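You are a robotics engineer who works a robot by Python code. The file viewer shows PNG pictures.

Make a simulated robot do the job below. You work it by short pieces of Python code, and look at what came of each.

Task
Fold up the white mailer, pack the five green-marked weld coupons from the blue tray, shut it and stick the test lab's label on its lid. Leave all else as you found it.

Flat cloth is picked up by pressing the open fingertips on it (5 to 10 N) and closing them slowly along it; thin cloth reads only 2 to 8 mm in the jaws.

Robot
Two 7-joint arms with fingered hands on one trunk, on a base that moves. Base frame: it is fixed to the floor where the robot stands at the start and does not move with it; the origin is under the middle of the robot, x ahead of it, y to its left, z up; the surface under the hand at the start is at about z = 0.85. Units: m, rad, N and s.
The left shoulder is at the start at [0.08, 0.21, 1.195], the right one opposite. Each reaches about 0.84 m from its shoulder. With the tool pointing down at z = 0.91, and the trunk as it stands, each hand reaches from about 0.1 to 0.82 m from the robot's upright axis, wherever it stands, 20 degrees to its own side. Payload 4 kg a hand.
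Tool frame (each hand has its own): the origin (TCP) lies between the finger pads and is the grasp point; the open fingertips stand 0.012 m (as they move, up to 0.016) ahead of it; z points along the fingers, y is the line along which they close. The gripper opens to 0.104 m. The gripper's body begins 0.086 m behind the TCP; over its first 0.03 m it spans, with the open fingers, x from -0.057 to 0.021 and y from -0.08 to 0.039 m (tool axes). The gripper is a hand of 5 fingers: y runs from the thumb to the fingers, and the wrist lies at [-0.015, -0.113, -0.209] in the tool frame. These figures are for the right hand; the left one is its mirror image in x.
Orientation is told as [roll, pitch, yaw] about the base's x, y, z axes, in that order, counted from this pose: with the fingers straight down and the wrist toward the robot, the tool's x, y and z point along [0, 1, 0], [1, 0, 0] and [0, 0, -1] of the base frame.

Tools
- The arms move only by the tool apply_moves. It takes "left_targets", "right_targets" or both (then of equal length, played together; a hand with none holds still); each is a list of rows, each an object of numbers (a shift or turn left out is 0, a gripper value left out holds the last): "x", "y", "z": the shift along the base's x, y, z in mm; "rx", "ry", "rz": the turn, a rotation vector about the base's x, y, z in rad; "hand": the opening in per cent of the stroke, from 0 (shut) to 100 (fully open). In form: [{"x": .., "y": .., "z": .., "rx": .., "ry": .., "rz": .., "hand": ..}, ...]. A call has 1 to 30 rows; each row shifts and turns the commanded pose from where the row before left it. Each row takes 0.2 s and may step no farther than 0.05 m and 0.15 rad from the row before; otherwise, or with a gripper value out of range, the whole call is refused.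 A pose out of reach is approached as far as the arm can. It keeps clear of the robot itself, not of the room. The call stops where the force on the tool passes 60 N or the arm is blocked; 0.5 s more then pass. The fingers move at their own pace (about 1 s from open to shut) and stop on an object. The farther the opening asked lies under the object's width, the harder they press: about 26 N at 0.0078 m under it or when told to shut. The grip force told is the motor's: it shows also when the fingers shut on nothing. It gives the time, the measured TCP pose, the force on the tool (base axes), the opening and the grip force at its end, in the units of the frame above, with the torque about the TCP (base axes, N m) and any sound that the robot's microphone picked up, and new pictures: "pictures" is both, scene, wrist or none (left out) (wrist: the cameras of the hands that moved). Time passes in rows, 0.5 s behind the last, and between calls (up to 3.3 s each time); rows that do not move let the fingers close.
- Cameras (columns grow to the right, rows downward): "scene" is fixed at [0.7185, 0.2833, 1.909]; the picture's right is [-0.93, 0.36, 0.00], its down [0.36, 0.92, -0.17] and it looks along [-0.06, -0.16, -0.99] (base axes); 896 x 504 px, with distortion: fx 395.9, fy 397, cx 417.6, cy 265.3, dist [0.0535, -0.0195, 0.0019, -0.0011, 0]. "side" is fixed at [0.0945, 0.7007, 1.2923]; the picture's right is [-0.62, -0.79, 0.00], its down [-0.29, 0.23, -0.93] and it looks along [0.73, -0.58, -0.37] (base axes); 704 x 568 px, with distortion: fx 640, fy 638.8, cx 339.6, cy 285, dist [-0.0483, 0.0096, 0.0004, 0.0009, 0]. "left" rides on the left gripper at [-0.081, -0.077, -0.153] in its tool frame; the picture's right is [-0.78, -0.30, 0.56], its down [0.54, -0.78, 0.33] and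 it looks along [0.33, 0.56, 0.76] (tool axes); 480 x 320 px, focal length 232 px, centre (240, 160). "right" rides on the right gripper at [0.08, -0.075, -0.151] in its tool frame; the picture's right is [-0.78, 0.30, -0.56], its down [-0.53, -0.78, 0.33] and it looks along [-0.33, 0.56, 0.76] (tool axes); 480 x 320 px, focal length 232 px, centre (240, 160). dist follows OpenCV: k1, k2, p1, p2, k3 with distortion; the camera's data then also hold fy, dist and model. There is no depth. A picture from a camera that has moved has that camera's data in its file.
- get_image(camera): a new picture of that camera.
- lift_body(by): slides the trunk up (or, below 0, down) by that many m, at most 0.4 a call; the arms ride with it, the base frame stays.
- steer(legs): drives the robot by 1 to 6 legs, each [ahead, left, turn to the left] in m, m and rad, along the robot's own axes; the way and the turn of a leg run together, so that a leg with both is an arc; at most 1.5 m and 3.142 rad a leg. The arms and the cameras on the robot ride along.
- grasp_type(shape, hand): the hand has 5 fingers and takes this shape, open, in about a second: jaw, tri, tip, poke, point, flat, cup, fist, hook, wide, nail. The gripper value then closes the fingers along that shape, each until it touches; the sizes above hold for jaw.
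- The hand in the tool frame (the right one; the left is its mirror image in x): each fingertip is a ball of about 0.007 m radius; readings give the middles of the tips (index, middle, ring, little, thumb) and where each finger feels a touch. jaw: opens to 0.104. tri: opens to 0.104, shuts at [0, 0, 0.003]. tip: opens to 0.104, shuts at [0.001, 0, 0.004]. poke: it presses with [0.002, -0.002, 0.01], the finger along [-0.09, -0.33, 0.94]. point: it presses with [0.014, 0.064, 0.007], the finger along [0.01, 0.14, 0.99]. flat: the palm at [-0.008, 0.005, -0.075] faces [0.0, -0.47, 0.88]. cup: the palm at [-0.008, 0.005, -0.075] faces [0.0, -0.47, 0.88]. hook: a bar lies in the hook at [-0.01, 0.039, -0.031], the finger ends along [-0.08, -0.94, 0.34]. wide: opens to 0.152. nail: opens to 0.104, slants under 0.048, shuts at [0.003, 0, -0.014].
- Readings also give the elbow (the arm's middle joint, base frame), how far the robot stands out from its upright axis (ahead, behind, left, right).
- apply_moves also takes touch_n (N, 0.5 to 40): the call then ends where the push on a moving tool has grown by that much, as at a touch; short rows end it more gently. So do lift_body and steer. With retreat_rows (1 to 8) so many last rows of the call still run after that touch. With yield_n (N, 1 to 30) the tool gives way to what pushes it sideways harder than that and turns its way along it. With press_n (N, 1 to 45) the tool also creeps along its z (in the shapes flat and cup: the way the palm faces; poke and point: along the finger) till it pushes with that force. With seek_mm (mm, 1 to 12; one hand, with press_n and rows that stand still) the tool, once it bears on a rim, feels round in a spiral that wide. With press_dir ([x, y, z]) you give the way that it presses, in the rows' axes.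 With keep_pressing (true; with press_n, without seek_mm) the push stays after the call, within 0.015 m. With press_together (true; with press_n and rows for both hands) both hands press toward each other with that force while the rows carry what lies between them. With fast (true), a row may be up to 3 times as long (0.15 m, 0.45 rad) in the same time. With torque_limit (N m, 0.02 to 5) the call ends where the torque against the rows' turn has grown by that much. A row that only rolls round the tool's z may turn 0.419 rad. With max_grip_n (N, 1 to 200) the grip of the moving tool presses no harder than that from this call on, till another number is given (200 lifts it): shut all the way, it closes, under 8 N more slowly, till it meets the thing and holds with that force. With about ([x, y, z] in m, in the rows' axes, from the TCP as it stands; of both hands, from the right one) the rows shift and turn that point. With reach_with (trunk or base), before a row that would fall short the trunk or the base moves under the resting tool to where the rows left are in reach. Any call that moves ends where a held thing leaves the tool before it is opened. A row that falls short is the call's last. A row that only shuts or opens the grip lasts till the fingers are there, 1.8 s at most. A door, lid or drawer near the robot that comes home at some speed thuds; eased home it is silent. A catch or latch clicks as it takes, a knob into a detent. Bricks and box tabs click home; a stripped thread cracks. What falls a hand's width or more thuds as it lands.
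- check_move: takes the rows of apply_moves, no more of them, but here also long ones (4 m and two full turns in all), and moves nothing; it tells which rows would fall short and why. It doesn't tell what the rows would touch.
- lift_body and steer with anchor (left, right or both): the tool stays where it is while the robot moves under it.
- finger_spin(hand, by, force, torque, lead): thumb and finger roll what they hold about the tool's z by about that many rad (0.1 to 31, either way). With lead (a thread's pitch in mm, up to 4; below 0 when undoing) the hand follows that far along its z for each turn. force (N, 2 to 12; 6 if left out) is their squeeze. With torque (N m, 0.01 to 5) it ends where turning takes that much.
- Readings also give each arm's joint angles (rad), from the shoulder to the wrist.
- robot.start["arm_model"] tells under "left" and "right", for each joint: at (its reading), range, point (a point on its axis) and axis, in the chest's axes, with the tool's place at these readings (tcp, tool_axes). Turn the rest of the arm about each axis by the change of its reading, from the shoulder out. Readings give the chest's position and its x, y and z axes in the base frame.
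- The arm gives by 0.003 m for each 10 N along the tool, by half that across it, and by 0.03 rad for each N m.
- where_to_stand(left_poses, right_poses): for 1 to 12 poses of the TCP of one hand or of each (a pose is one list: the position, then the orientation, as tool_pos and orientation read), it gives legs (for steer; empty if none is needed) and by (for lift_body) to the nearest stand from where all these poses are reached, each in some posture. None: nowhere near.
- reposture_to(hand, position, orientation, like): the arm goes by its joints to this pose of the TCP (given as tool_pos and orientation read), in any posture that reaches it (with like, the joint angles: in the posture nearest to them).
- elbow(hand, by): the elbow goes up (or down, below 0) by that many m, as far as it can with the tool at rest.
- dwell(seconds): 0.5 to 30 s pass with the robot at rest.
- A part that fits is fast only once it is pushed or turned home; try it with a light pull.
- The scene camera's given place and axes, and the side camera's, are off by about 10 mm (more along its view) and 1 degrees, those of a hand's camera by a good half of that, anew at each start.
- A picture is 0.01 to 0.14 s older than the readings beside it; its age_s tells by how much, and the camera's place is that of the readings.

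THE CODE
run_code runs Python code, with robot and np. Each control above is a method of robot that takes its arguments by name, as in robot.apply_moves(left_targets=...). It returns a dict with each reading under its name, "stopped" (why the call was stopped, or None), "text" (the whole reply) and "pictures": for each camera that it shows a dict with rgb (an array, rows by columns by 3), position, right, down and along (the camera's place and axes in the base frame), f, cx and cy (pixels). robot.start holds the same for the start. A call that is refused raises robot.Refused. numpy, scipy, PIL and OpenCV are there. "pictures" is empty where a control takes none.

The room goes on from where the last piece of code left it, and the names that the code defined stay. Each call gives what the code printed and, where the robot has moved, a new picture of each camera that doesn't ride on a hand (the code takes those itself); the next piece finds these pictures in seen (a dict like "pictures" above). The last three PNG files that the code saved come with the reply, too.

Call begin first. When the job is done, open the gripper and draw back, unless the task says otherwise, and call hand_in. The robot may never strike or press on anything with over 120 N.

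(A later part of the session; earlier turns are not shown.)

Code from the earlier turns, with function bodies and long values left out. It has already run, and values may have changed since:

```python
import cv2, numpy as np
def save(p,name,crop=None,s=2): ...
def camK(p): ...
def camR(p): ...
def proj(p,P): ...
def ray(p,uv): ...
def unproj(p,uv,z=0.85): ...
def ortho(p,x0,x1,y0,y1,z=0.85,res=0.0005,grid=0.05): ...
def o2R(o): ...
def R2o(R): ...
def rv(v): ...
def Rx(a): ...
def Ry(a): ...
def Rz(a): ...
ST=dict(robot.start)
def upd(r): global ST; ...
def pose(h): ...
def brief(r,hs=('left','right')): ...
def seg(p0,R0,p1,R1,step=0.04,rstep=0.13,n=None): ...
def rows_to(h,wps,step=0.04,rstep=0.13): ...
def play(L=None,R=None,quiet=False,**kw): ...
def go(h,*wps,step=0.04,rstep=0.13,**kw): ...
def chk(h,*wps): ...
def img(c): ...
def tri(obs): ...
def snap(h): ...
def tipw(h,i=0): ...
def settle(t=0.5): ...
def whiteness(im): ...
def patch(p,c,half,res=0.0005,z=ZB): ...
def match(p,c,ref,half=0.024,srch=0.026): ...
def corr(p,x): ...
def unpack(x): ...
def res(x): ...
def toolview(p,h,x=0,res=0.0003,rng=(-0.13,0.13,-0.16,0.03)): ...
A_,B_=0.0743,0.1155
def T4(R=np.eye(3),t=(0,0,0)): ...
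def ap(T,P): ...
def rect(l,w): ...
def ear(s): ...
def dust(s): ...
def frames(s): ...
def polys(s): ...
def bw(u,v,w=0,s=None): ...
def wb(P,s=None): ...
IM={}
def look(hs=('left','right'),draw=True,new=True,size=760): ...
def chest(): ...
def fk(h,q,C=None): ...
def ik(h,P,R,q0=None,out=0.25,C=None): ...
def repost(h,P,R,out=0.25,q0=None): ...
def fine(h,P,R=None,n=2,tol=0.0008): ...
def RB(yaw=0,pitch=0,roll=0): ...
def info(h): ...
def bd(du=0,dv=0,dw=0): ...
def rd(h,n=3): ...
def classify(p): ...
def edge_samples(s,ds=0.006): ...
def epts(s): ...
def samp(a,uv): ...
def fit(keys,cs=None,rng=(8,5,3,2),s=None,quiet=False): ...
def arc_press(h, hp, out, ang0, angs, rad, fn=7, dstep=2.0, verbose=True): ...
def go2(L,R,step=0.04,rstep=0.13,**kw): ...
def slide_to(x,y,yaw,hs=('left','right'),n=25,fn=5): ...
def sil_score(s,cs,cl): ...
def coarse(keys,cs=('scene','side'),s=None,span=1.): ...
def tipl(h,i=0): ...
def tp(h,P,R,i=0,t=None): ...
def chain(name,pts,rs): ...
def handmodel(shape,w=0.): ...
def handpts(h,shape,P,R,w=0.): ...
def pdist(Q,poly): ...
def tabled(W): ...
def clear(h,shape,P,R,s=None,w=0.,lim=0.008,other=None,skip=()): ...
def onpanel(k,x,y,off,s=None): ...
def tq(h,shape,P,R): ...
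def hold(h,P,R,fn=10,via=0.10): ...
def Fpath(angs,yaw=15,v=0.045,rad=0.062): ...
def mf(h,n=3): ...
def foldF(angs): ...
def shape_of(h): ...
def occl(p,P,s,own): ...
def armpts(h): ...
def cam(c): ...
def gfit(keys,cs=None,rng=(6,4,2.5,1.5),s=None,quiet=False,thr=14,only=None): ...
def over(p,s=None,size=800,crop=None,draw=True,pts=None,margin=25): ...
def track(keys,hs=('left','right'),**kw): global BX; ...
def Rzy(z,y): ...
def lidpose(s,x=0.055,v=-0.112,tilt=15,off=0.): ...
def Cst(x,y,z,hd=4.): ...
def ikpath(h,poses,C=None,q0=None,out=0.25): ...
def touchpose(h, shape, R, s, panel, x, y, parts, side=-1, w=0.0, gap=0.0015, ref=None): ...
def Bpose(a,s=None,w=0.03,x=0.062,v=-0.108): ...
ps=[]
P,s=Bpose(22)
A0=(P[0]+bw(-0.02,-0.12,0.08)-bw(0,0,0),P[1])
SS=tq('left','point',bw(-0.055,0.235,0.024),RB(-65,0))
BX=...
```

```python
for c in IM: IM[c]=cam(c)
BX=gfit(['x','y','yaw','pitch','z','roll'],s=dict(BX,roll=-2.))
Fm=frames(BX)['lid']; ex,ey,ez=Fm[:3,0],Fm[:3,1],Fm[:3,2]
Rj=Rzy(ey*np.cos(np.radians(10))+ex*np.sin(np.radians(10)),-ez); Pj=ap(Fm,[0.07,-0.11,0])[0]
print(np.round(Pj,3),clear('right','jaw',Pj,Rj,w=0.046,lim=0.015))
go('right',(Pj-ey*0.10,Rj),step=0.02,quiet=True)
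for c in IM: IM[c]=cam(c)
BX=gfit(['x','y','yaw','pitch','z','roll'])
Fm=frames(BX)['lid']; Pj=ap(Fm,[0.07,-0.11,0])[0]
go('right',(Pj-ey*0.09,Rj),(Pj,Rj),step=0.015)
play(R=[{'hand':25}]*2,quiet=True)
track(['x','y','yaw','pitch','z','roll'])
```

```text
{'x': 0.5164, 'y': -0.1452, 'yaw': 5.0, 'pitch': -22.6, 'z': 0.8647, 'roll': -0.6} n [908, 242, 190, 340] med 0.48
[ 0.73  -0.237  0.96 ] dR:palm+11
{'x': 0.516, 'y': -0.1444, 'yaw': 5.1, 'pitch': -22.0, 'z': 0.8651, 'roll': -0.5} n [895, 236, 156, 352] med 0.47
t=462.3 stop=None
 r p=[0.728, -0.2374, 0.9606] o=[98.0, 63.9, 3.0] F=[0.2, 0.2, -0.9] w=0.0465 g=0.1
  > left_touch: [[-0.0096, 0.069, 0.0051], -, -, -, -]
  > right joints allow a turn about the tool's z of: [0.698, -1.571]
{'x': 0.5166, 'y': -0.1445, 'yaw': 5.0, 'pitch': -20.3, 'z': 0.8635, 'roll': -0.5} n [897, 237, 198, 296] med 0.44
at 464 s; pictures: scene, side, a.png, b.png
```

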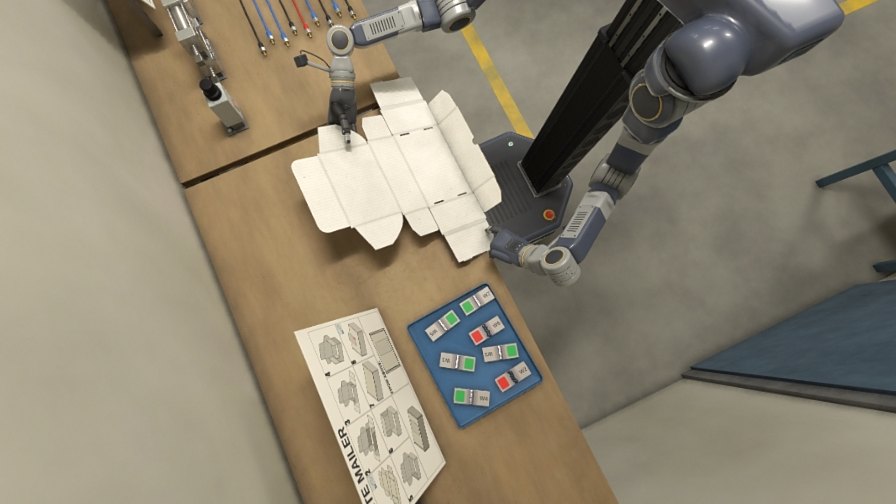

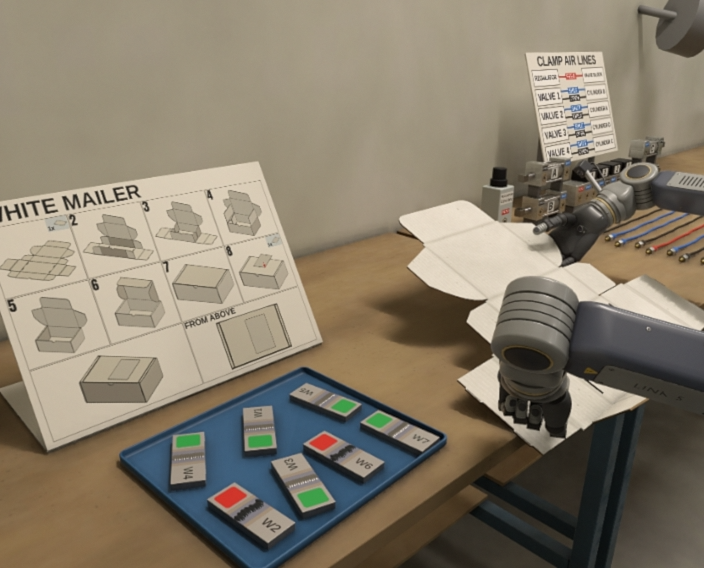

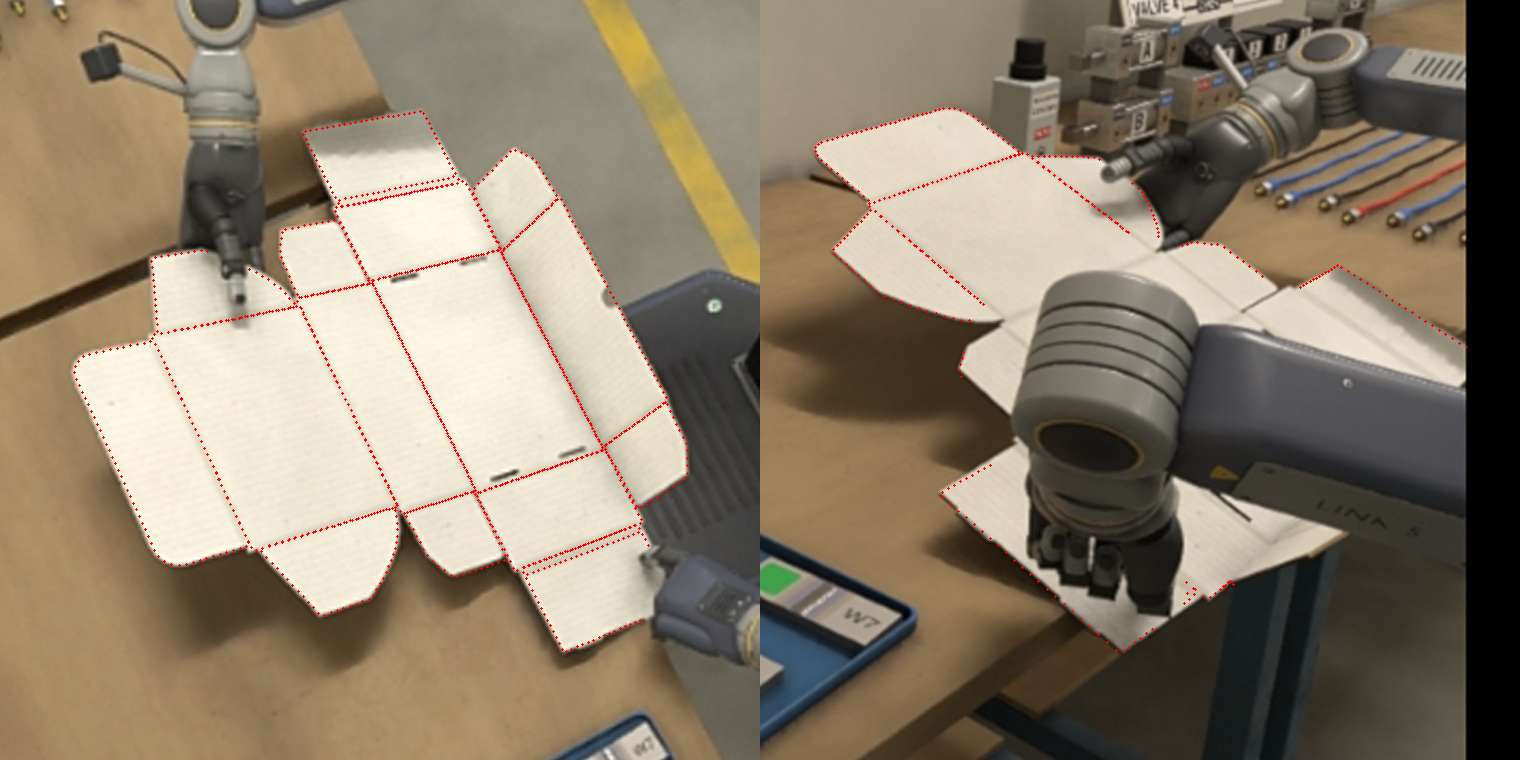

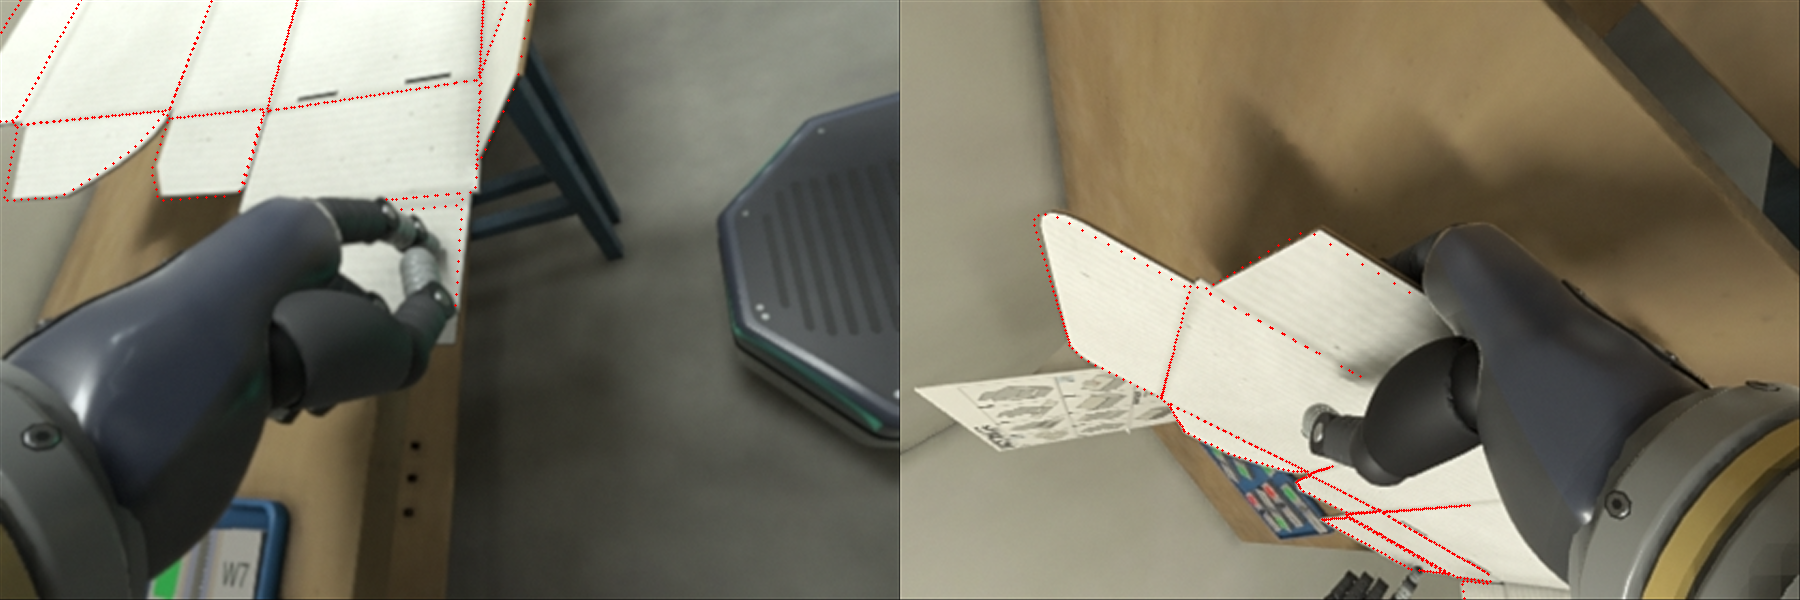

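```python
Pn=pose('right')[0]+[0.005,0,-0.018]; print(clear('right','jaw',Pn,pose('right')[1],w=0.026,lim=0.03))
go('right',(Pn,),step=0.005,quiet=True)
play(L=[{'z':0.6}]*10+[{'z':2}]*5+[{'z':15}]*3,quiet=True)
track(['x','y','yaw','pitch','z','roll'],pitch=-14.,z=0.86)
```

```text
B:litT+30 eBR:palm+19,lit+27 lid:thumbT+4,idxT+17,midT+17 dR:thumbT+3,thumb+8,palm+15
{'x': 0.5176, 'y': -0.1441, 'yaw': 4.9, 'pitch': -16.5, 'z': 0.8606, 'roll': -0.3} n [914, 230, 260, 293] med 0.42
at 469 s; pictures: scene, side, a.png, b.png
```

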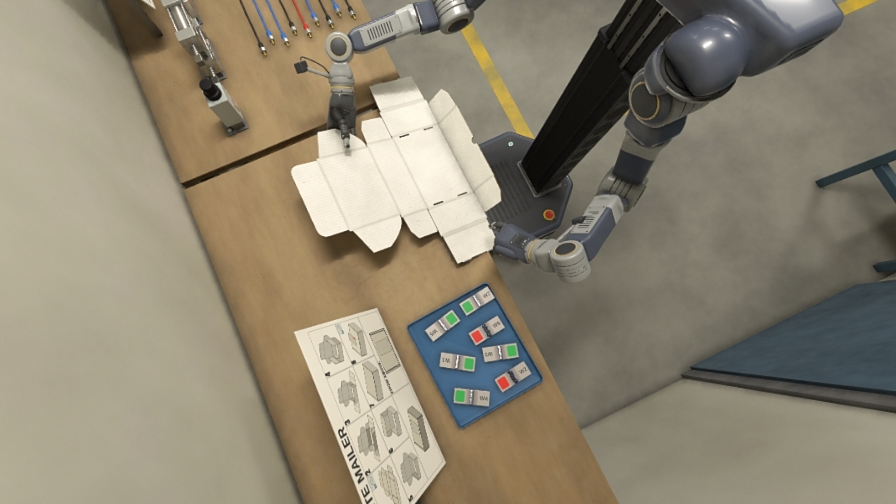

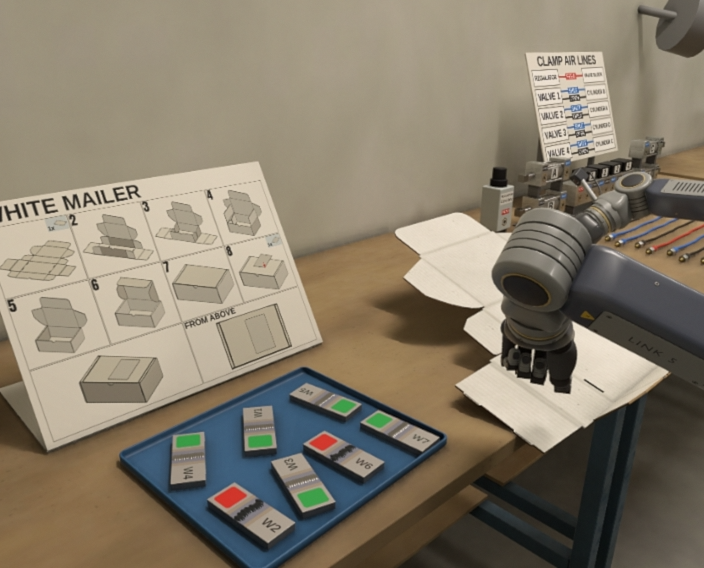

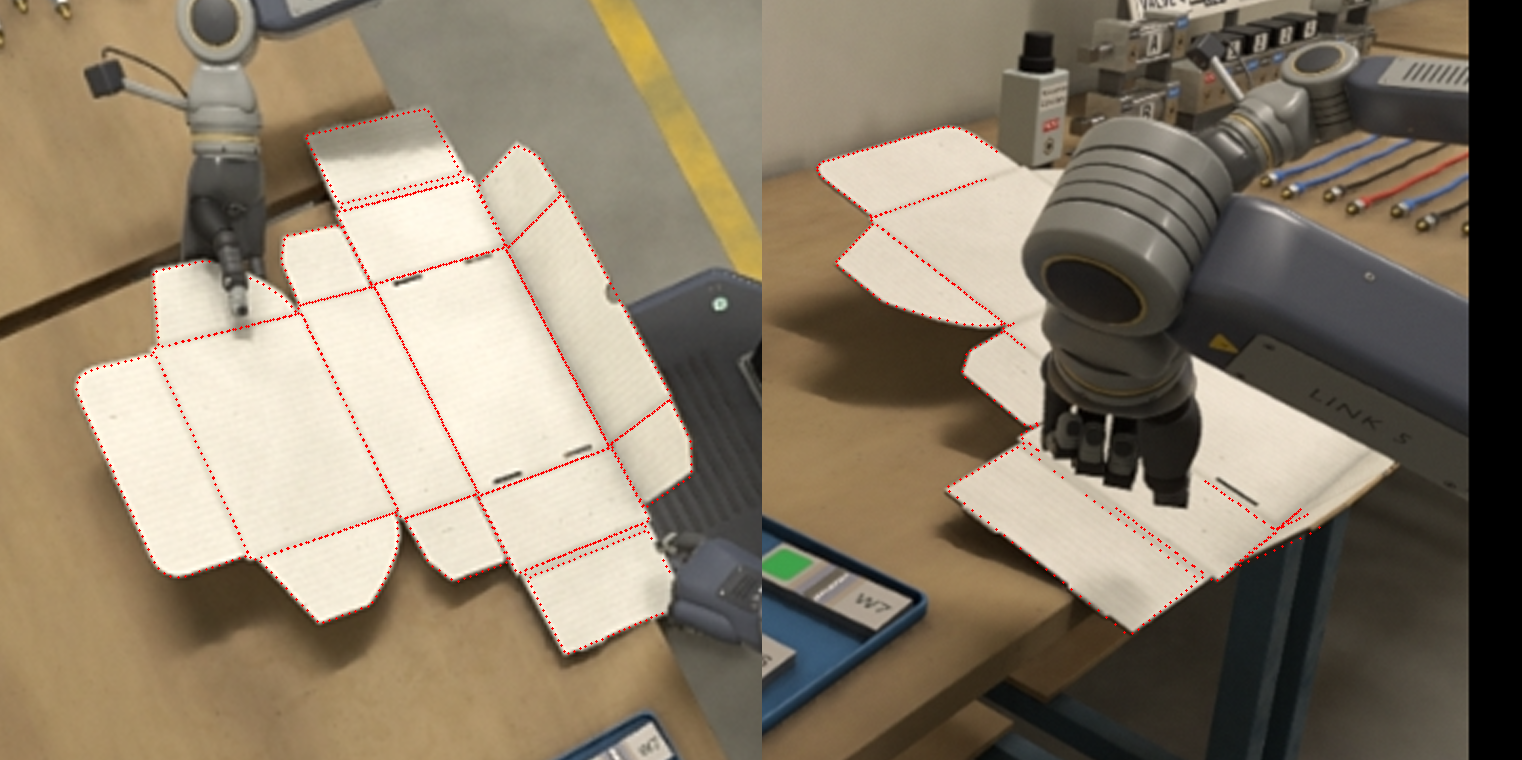

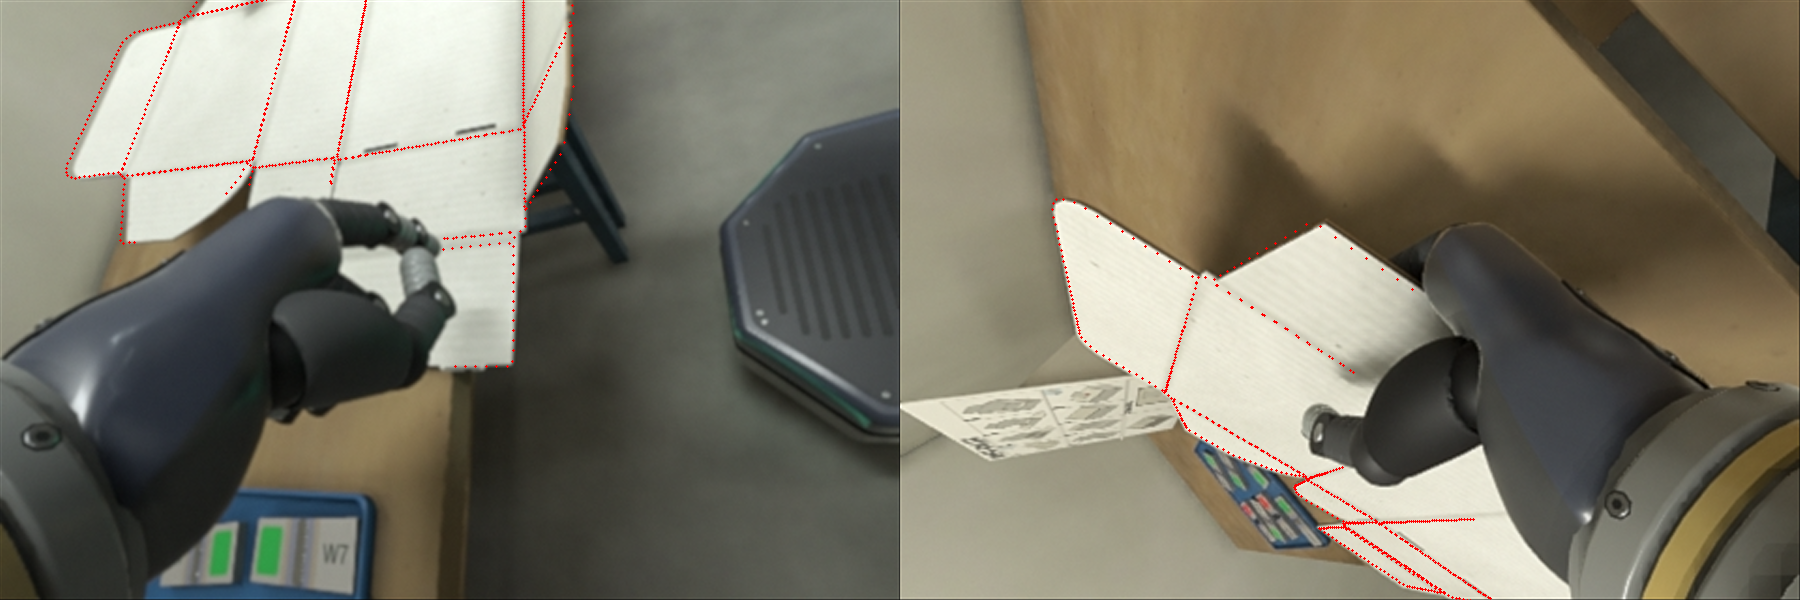

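```python
BX.update(x=0.519,pitch=0.,roll=0.,z=0.8515,B=28.)
HB=tq('left','point',bw(0.024,0.02,0.009),RB(-10,-5))
w1=(pose('left')[0]+[0,0,0.06],); w2=(HB[0]+[0,0.02,0.11],HB[1]); w3=(HB[0]+[0,0,0.035],HB[1])
print(chk('left',w1,w2,w3,HB)[:200])
go('left',w1,w2,w3,quiet=True); fine('left',*w3,n=1); info('left')
for i in range(4):
    play(L=[{'z':-1.5}]*5,quiet=True); f,t=mf('left'); print(np.round(wb(tipw('left'))*1000,1),np.round(f,1),ST['right_contact_force'],tipl('left'))
r=play(L=[{'z':0.}]*10,press_n=15,press_dir=[0,0,-1],keep_pressing=True); info('left'); print(tipl('left'))
track(['x','y','yaw','B','lid','pitch','z'])
```

```text
every row is in reach
left fingertips at the last pose, as now bent (base frame): [[0.539, -0.121, 0.859], [0.467, -0.092, 0.91], [0.466, -0.077, 0.915], [0.466, -0.065, 0.92], [0.505, -0.123, 0.883]]
left tcp(box) [-0.035   0.0439  0.0387] tips [[0.0232, 0.0188, 0.0447], [-0.0445, 0.0561, 0.0949], [-0.0101, 0.0209, 0.0694]] F [-0.2, -0.9, 0.0]
[23.2 19.1 36.5] [0.2 0.2 0.3] [-0.4, 0.0, 0.5] [-0.0146  0.0619 -0.0006]
[22.2 18.8 28. ] [0.2 0.1 0. ] [0.4, -0.5, -0.8] [-0.0146  0.0619 -0.0006]
[24.9 19.6 20.8] [-0.   0.1  0.9] [-0.1, 0.5, -2.0] [-0.0139  0.0621  0.0004]
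[21.7 20.  14.9] [ 0.5 -0.4  3.5] [-0.1, -0.7, -1.5] [-0.0134  0.0616  0.0005]
t=487.9 stop=None
 l p=[0.4801, -0.1045, 0.8497] o=[-0.4, -7.1, -4.9] F=[-2.7, 2.9, 13.9] w=0.0 g=0.0
  > left_mean force: [-0.96, 1.12, 9.52]
  > left_still pressing with: 15
  > left_touch: [[-0.0149, 0.0637, 0.0043], -, -, -, -]
  > right_mean force: [0.2, 0.16, -2.02]
  > right_touch: [-, [-0.011, 0.0137, 0.0037], [-0.0277, 0.0155, 0.0], [-0.0428, 0.0162, -0.012], -]
  > left joints allow a turn about the tool's z of: [1.396, -2.269]
left tcp(box) [-0.0354  0.0428 -0.0003] tips [[0.0232, 0.0188, 0.0076], [-0.0468, 0.0559, 0.0554], [-0.0115, 0.0204, 0.0316]] F [-2.7, 2.9, 13.9]
[-0.0137  0.0623 -0.0001]
{'x': 0.511, 'y': -0.1423, 'yaw': 4.5, 'B': 26.6, 'lid': 4.9, 'pitch': -0.1, 'z': 0.8521} n [875, 512, 179, 278] med 0.4
at 488 s; pictures: scene, side, a.png, b.png
```

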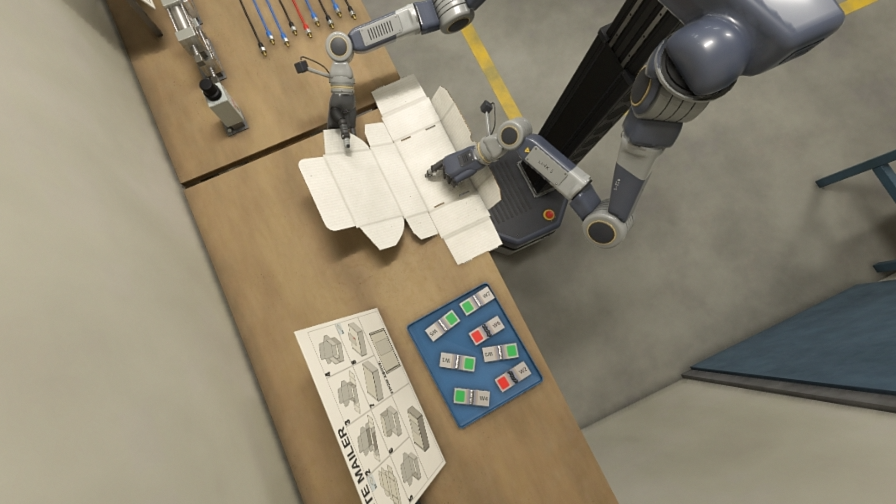

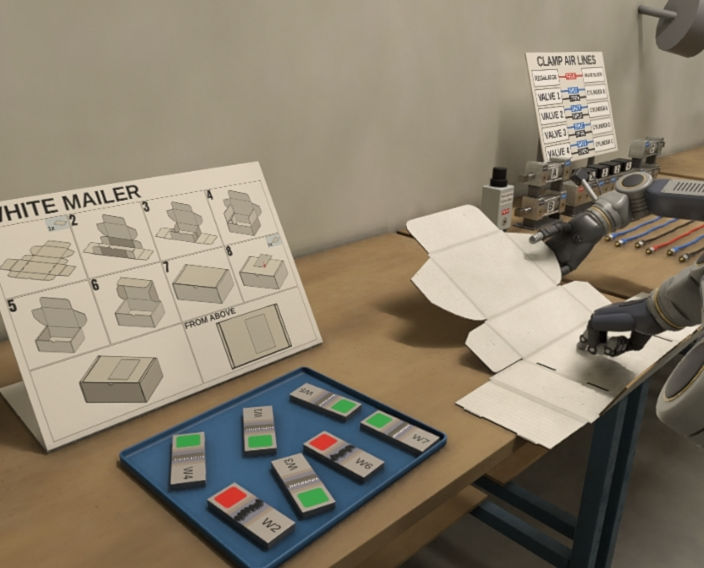

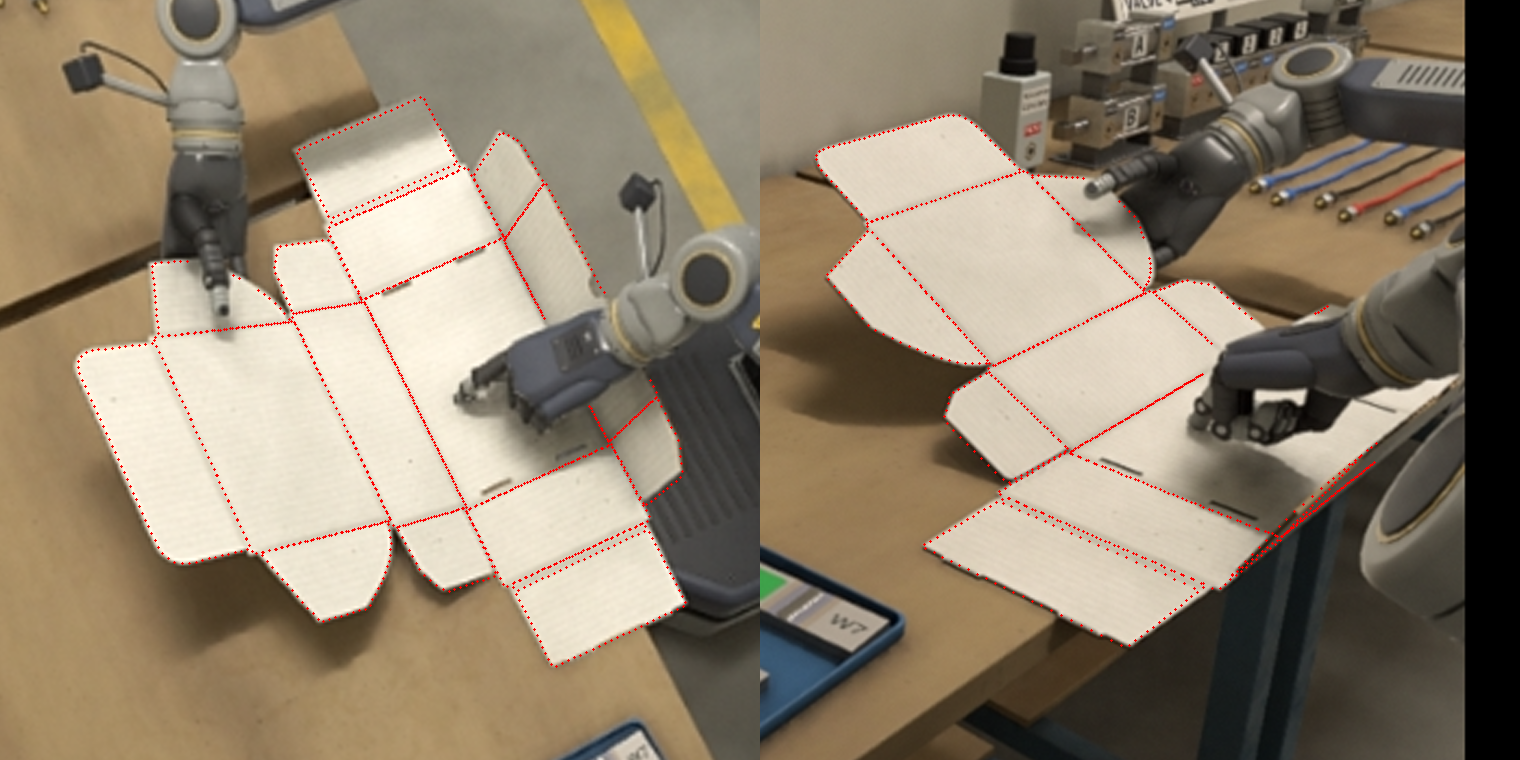

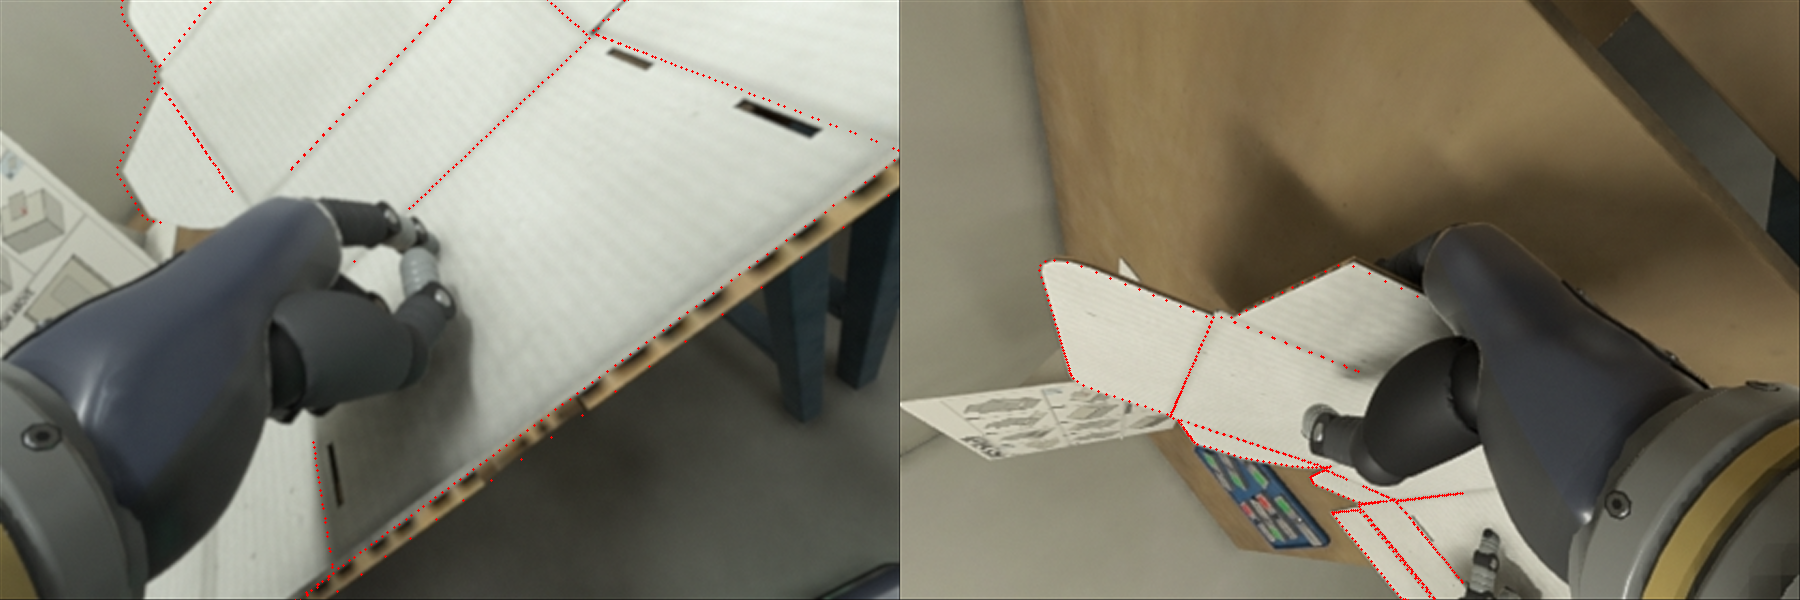

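```python
r=play(L=[{'z':0.}]*8,press_n=22,press_dir=[0,0,-1],keep_pressing=True,quiet=True); info('left'); print(tipl('left'))
BX.update(pitch=0.,z=0.8515)
for a in (110,118,125): print(a,clear('left','point',*pose('left'),s=dict(BX,B=a,lid=5),lim=0.02))
def foldB(angs,lid=5):
    for a in angs:
        P,s=Bpose(a,s=dict(BX,lid=lid),w=0.026)
        r=go('right',P,step=0.005,rstep=0.04,quiet=True); f,t=mf('right'); q=wb(tipw('right',2))-[A_,0,0.001]
        print(a,'F',np.round(f,2),'M %.3f'%(q[2]*f[0]-q[0]*f[2]),[x is not None for x in (t or [])],np.round(ST['right_elbow'],2),'err',np.round(np.linalg.norm(pose('right')[0]-P[0]),4))
        if r['stopped']: break
foldB([33,45,60,75,90])
track(['x','y','yaw','B','lid','pitch','z','dR'],B=90.)
```

```text
left tcp(box) [-0.0289  0.0412 -0.0032] tips [[0.0308, 0.0172, 0.007], [-0.0415, 0.0548, 0.0521], [-0.0054, 0.0193, 0.0293]] F [-4.7, 3.6, 21.7]
[-0.014   0.0636 -0.0009]
110 base:idxT-3,idx+12,thumb+16 F:wrist+11,palm+18 table:idxT-1,idx+14,thumb+18
118 base:idxT-3,idx+12,thumb+16 F:wrist+11,palm+18 table:idxT-1,idx+14,thumb+18
125 base:idxT-3,idx+12,thumb+16 F:wrist+11,palm+18 B:idx+15 lid:palm+7,mid+9,ring+10 dL:palm+18,lit+20 table:idxT-1,idx+14,thumb+18
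33 F [ 1.81  0.49 -1.44] M 0.277 [False, True, True, False, False] [ 0.34 -0.44  1.03] err 0.003
45 F [ 2.43 -0.28 -0.98] M 0.295 [False, True, True, False, False] [ 0.31 -0.44  1.01] err 0.0028
60 F [ 1.66 -0.37 -2.49] M 0.349 [False, False, True, True, False] [ 0.28 -0.43  1.  ] err 0.0023
75 F [ 1.24  0.2  -0.59] M 0.177 [False, False, True, True, False] [ 0.25 -0.43  0.99] err 0.0011
90 F [ 2.06  0.28 -0.89] M 0.276 [False, False, True, True, False] [ 0.21 -0.4   0.98] err 0.0016
{'x': 0.5112, 'y': -0.1429, 'yaw': 4.6, 'B': 89.4, 'lid': 2.9, 'pitch': -0.1, 'z': 0.8509, 'dR': 3.5} n [704, 548, 181, 263] med 0.38
at 504 s; pictures: scene, side, a.png, b.png
```

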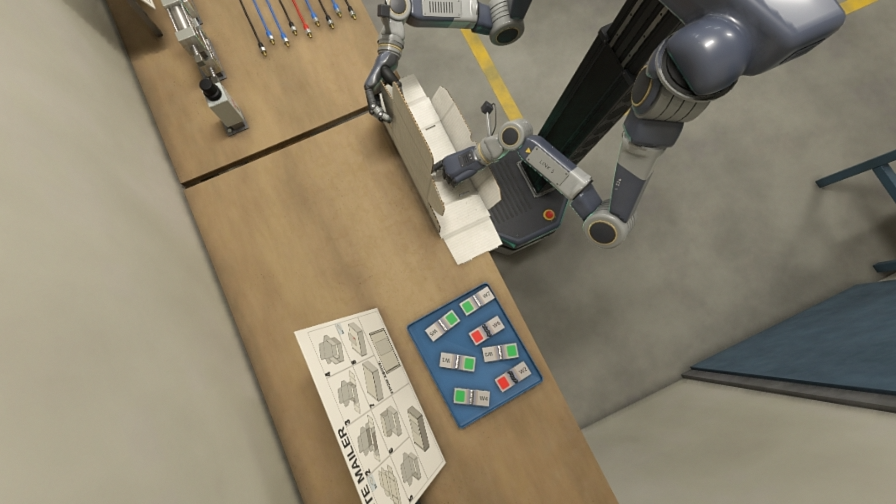

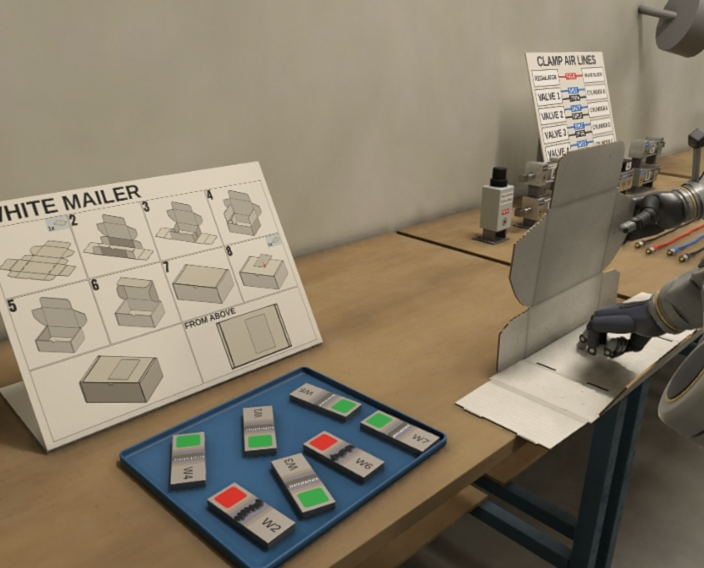

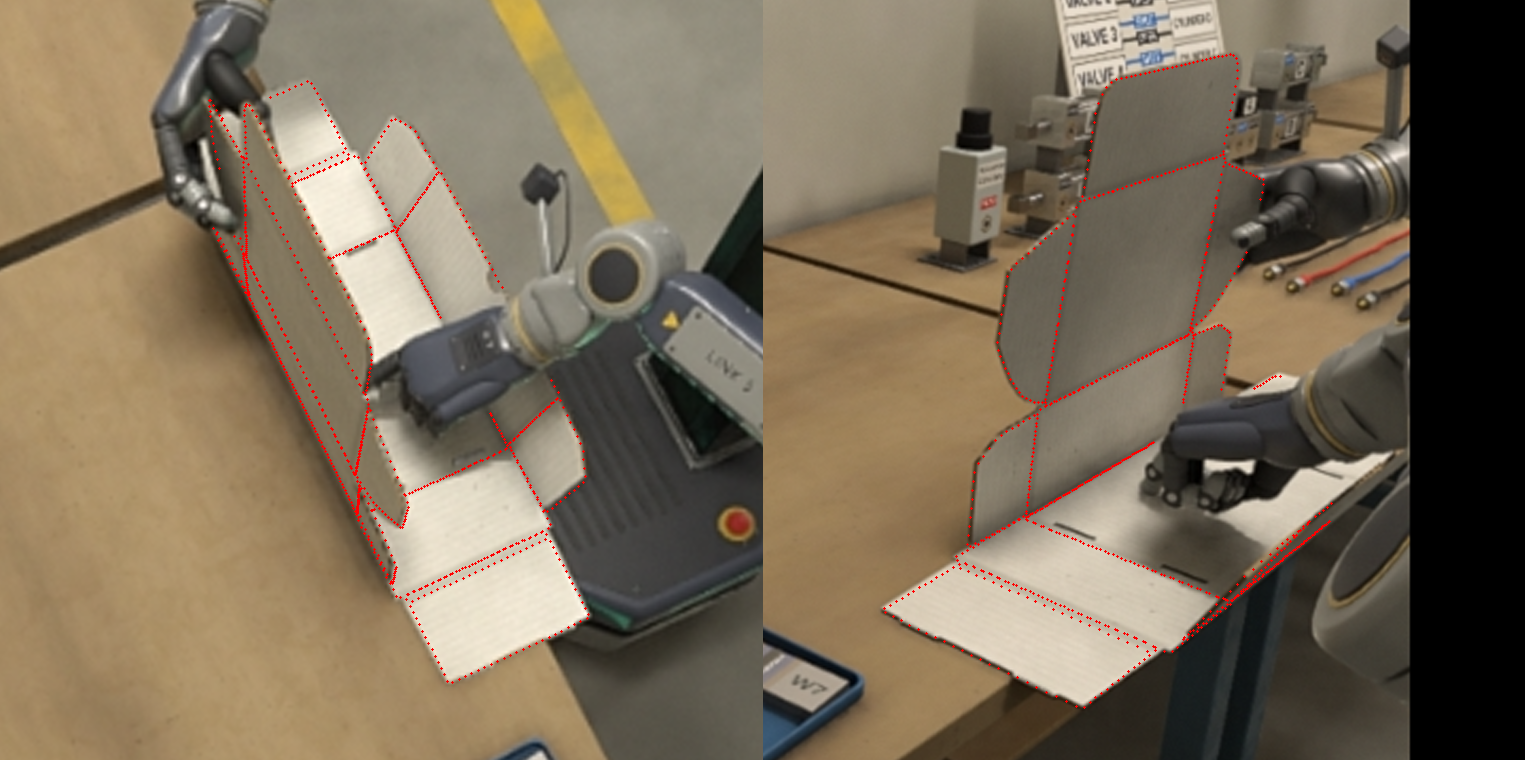

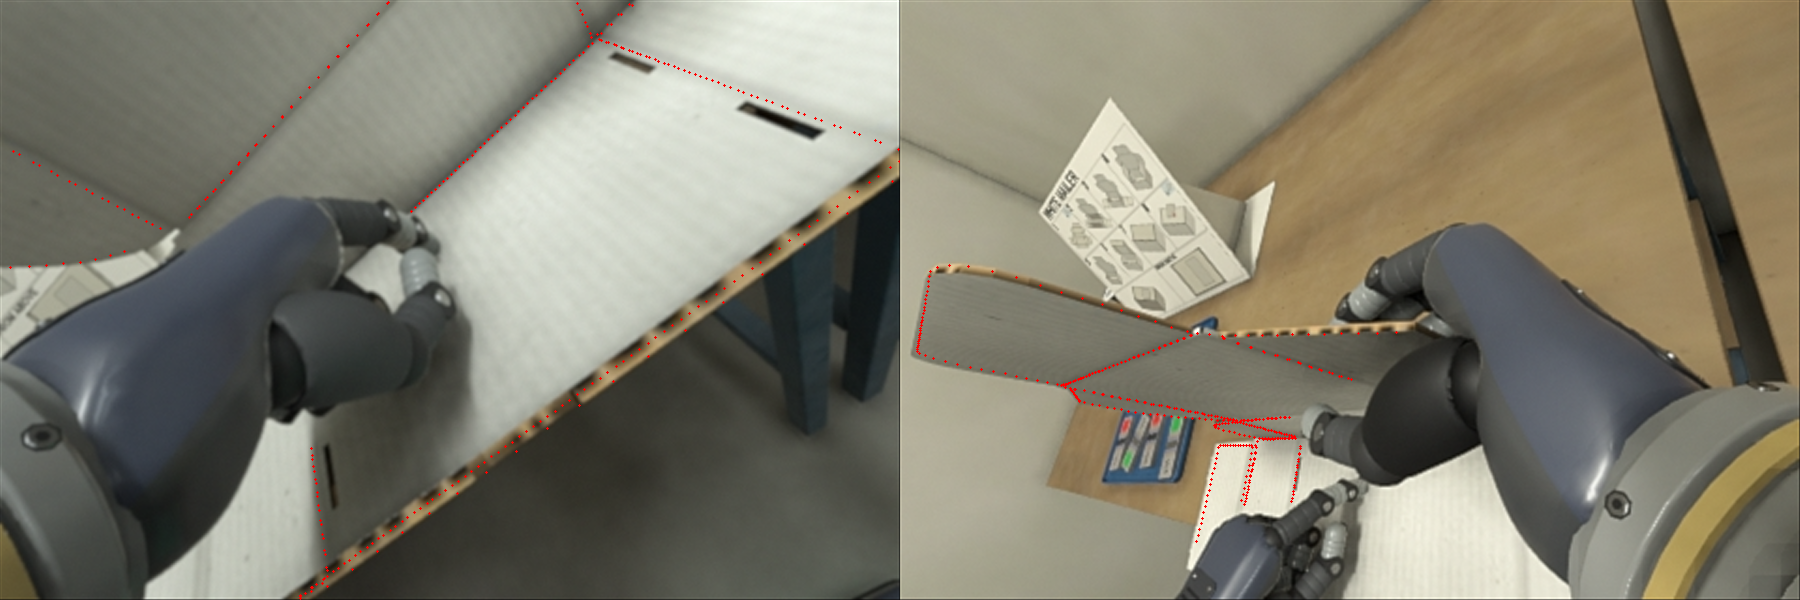

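```python
BX.update(z=0.8515,pitch=0.,dR=0.)
print(chk('right',*[Bpose(a,s=dict(BX,lid=4),w=0.026)[0] for a in (100,110,117,122)])[:300])
foldB([100,109,117],lid=3)
track(['x','y','yaw','B','lid'],B=117.)
save(over(IM['side']),'c.png',None,1)
foldB([108,100,93,87,82],lid=1)
track(['x','y','yaw','B','lid'],B=88.,lid=1.)
```

```text
every row is in reach
right fingertips at the last pose, as now bent (base frame): [[0.527, -0.243, 0.994], [0.53, -0.249, 0.979], [0.533, -0.26, 0.966], [0.537, -0.276, 0.957], [0.488, -0.25, 0.984]]
100 F [1.43 0.27 0.34] M 0.183 [False, False, False, True, False] [ 0.2  -0.39  0.98] err 0.0033
109 F [ 1.37  0.36 -0.26] M 0.168 [False, False, False, True, False] [ 0.17 -0.37  0.98] err 0.002
117 F [1.09 0.97 1.02] M 0.182 [False, False, True, True, True] [ 0.15 -0.35  0.98] err 0.002
{'x': 0.511, 'y': -0.1429, 'yaw': 4.3, 'B': 115.5, 'lid': 2.4} n [579, 429, 99, 275] med 0.43
108 F [0.84 0.15 0.13] M 0.111 [False, False, False, True, False] [ 0.17 -0.37  0.98] err 0.0007
100 F [ 0.46  0.29 -0.04] M 0.058 [False, False, False, True, False] [ 0.19 -0.39  0.98] err 0.0013
93 F [0.15 0.04 0.  ] M 0.020 [] [ 0.21 -0.4   0.98] err 0.0022
87 F [-0.15  0.11  0.25] M -0.024 [] [ 0.23 -0.41  0.98] err 0.0011
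82 F [0.1  0.22 0.17] M 0.008 [] [ 0.24 -0.42  0.99] err 0.0021
{'x': 0.5107, 'y': -0.1425, 'yaw': 4.6, 'B': 84.3, 'lid': 7.8} n [774, 454, 169, 195] med 0.5
at 521 s; pictures: scene, side, c.png, a.png, b.png
```

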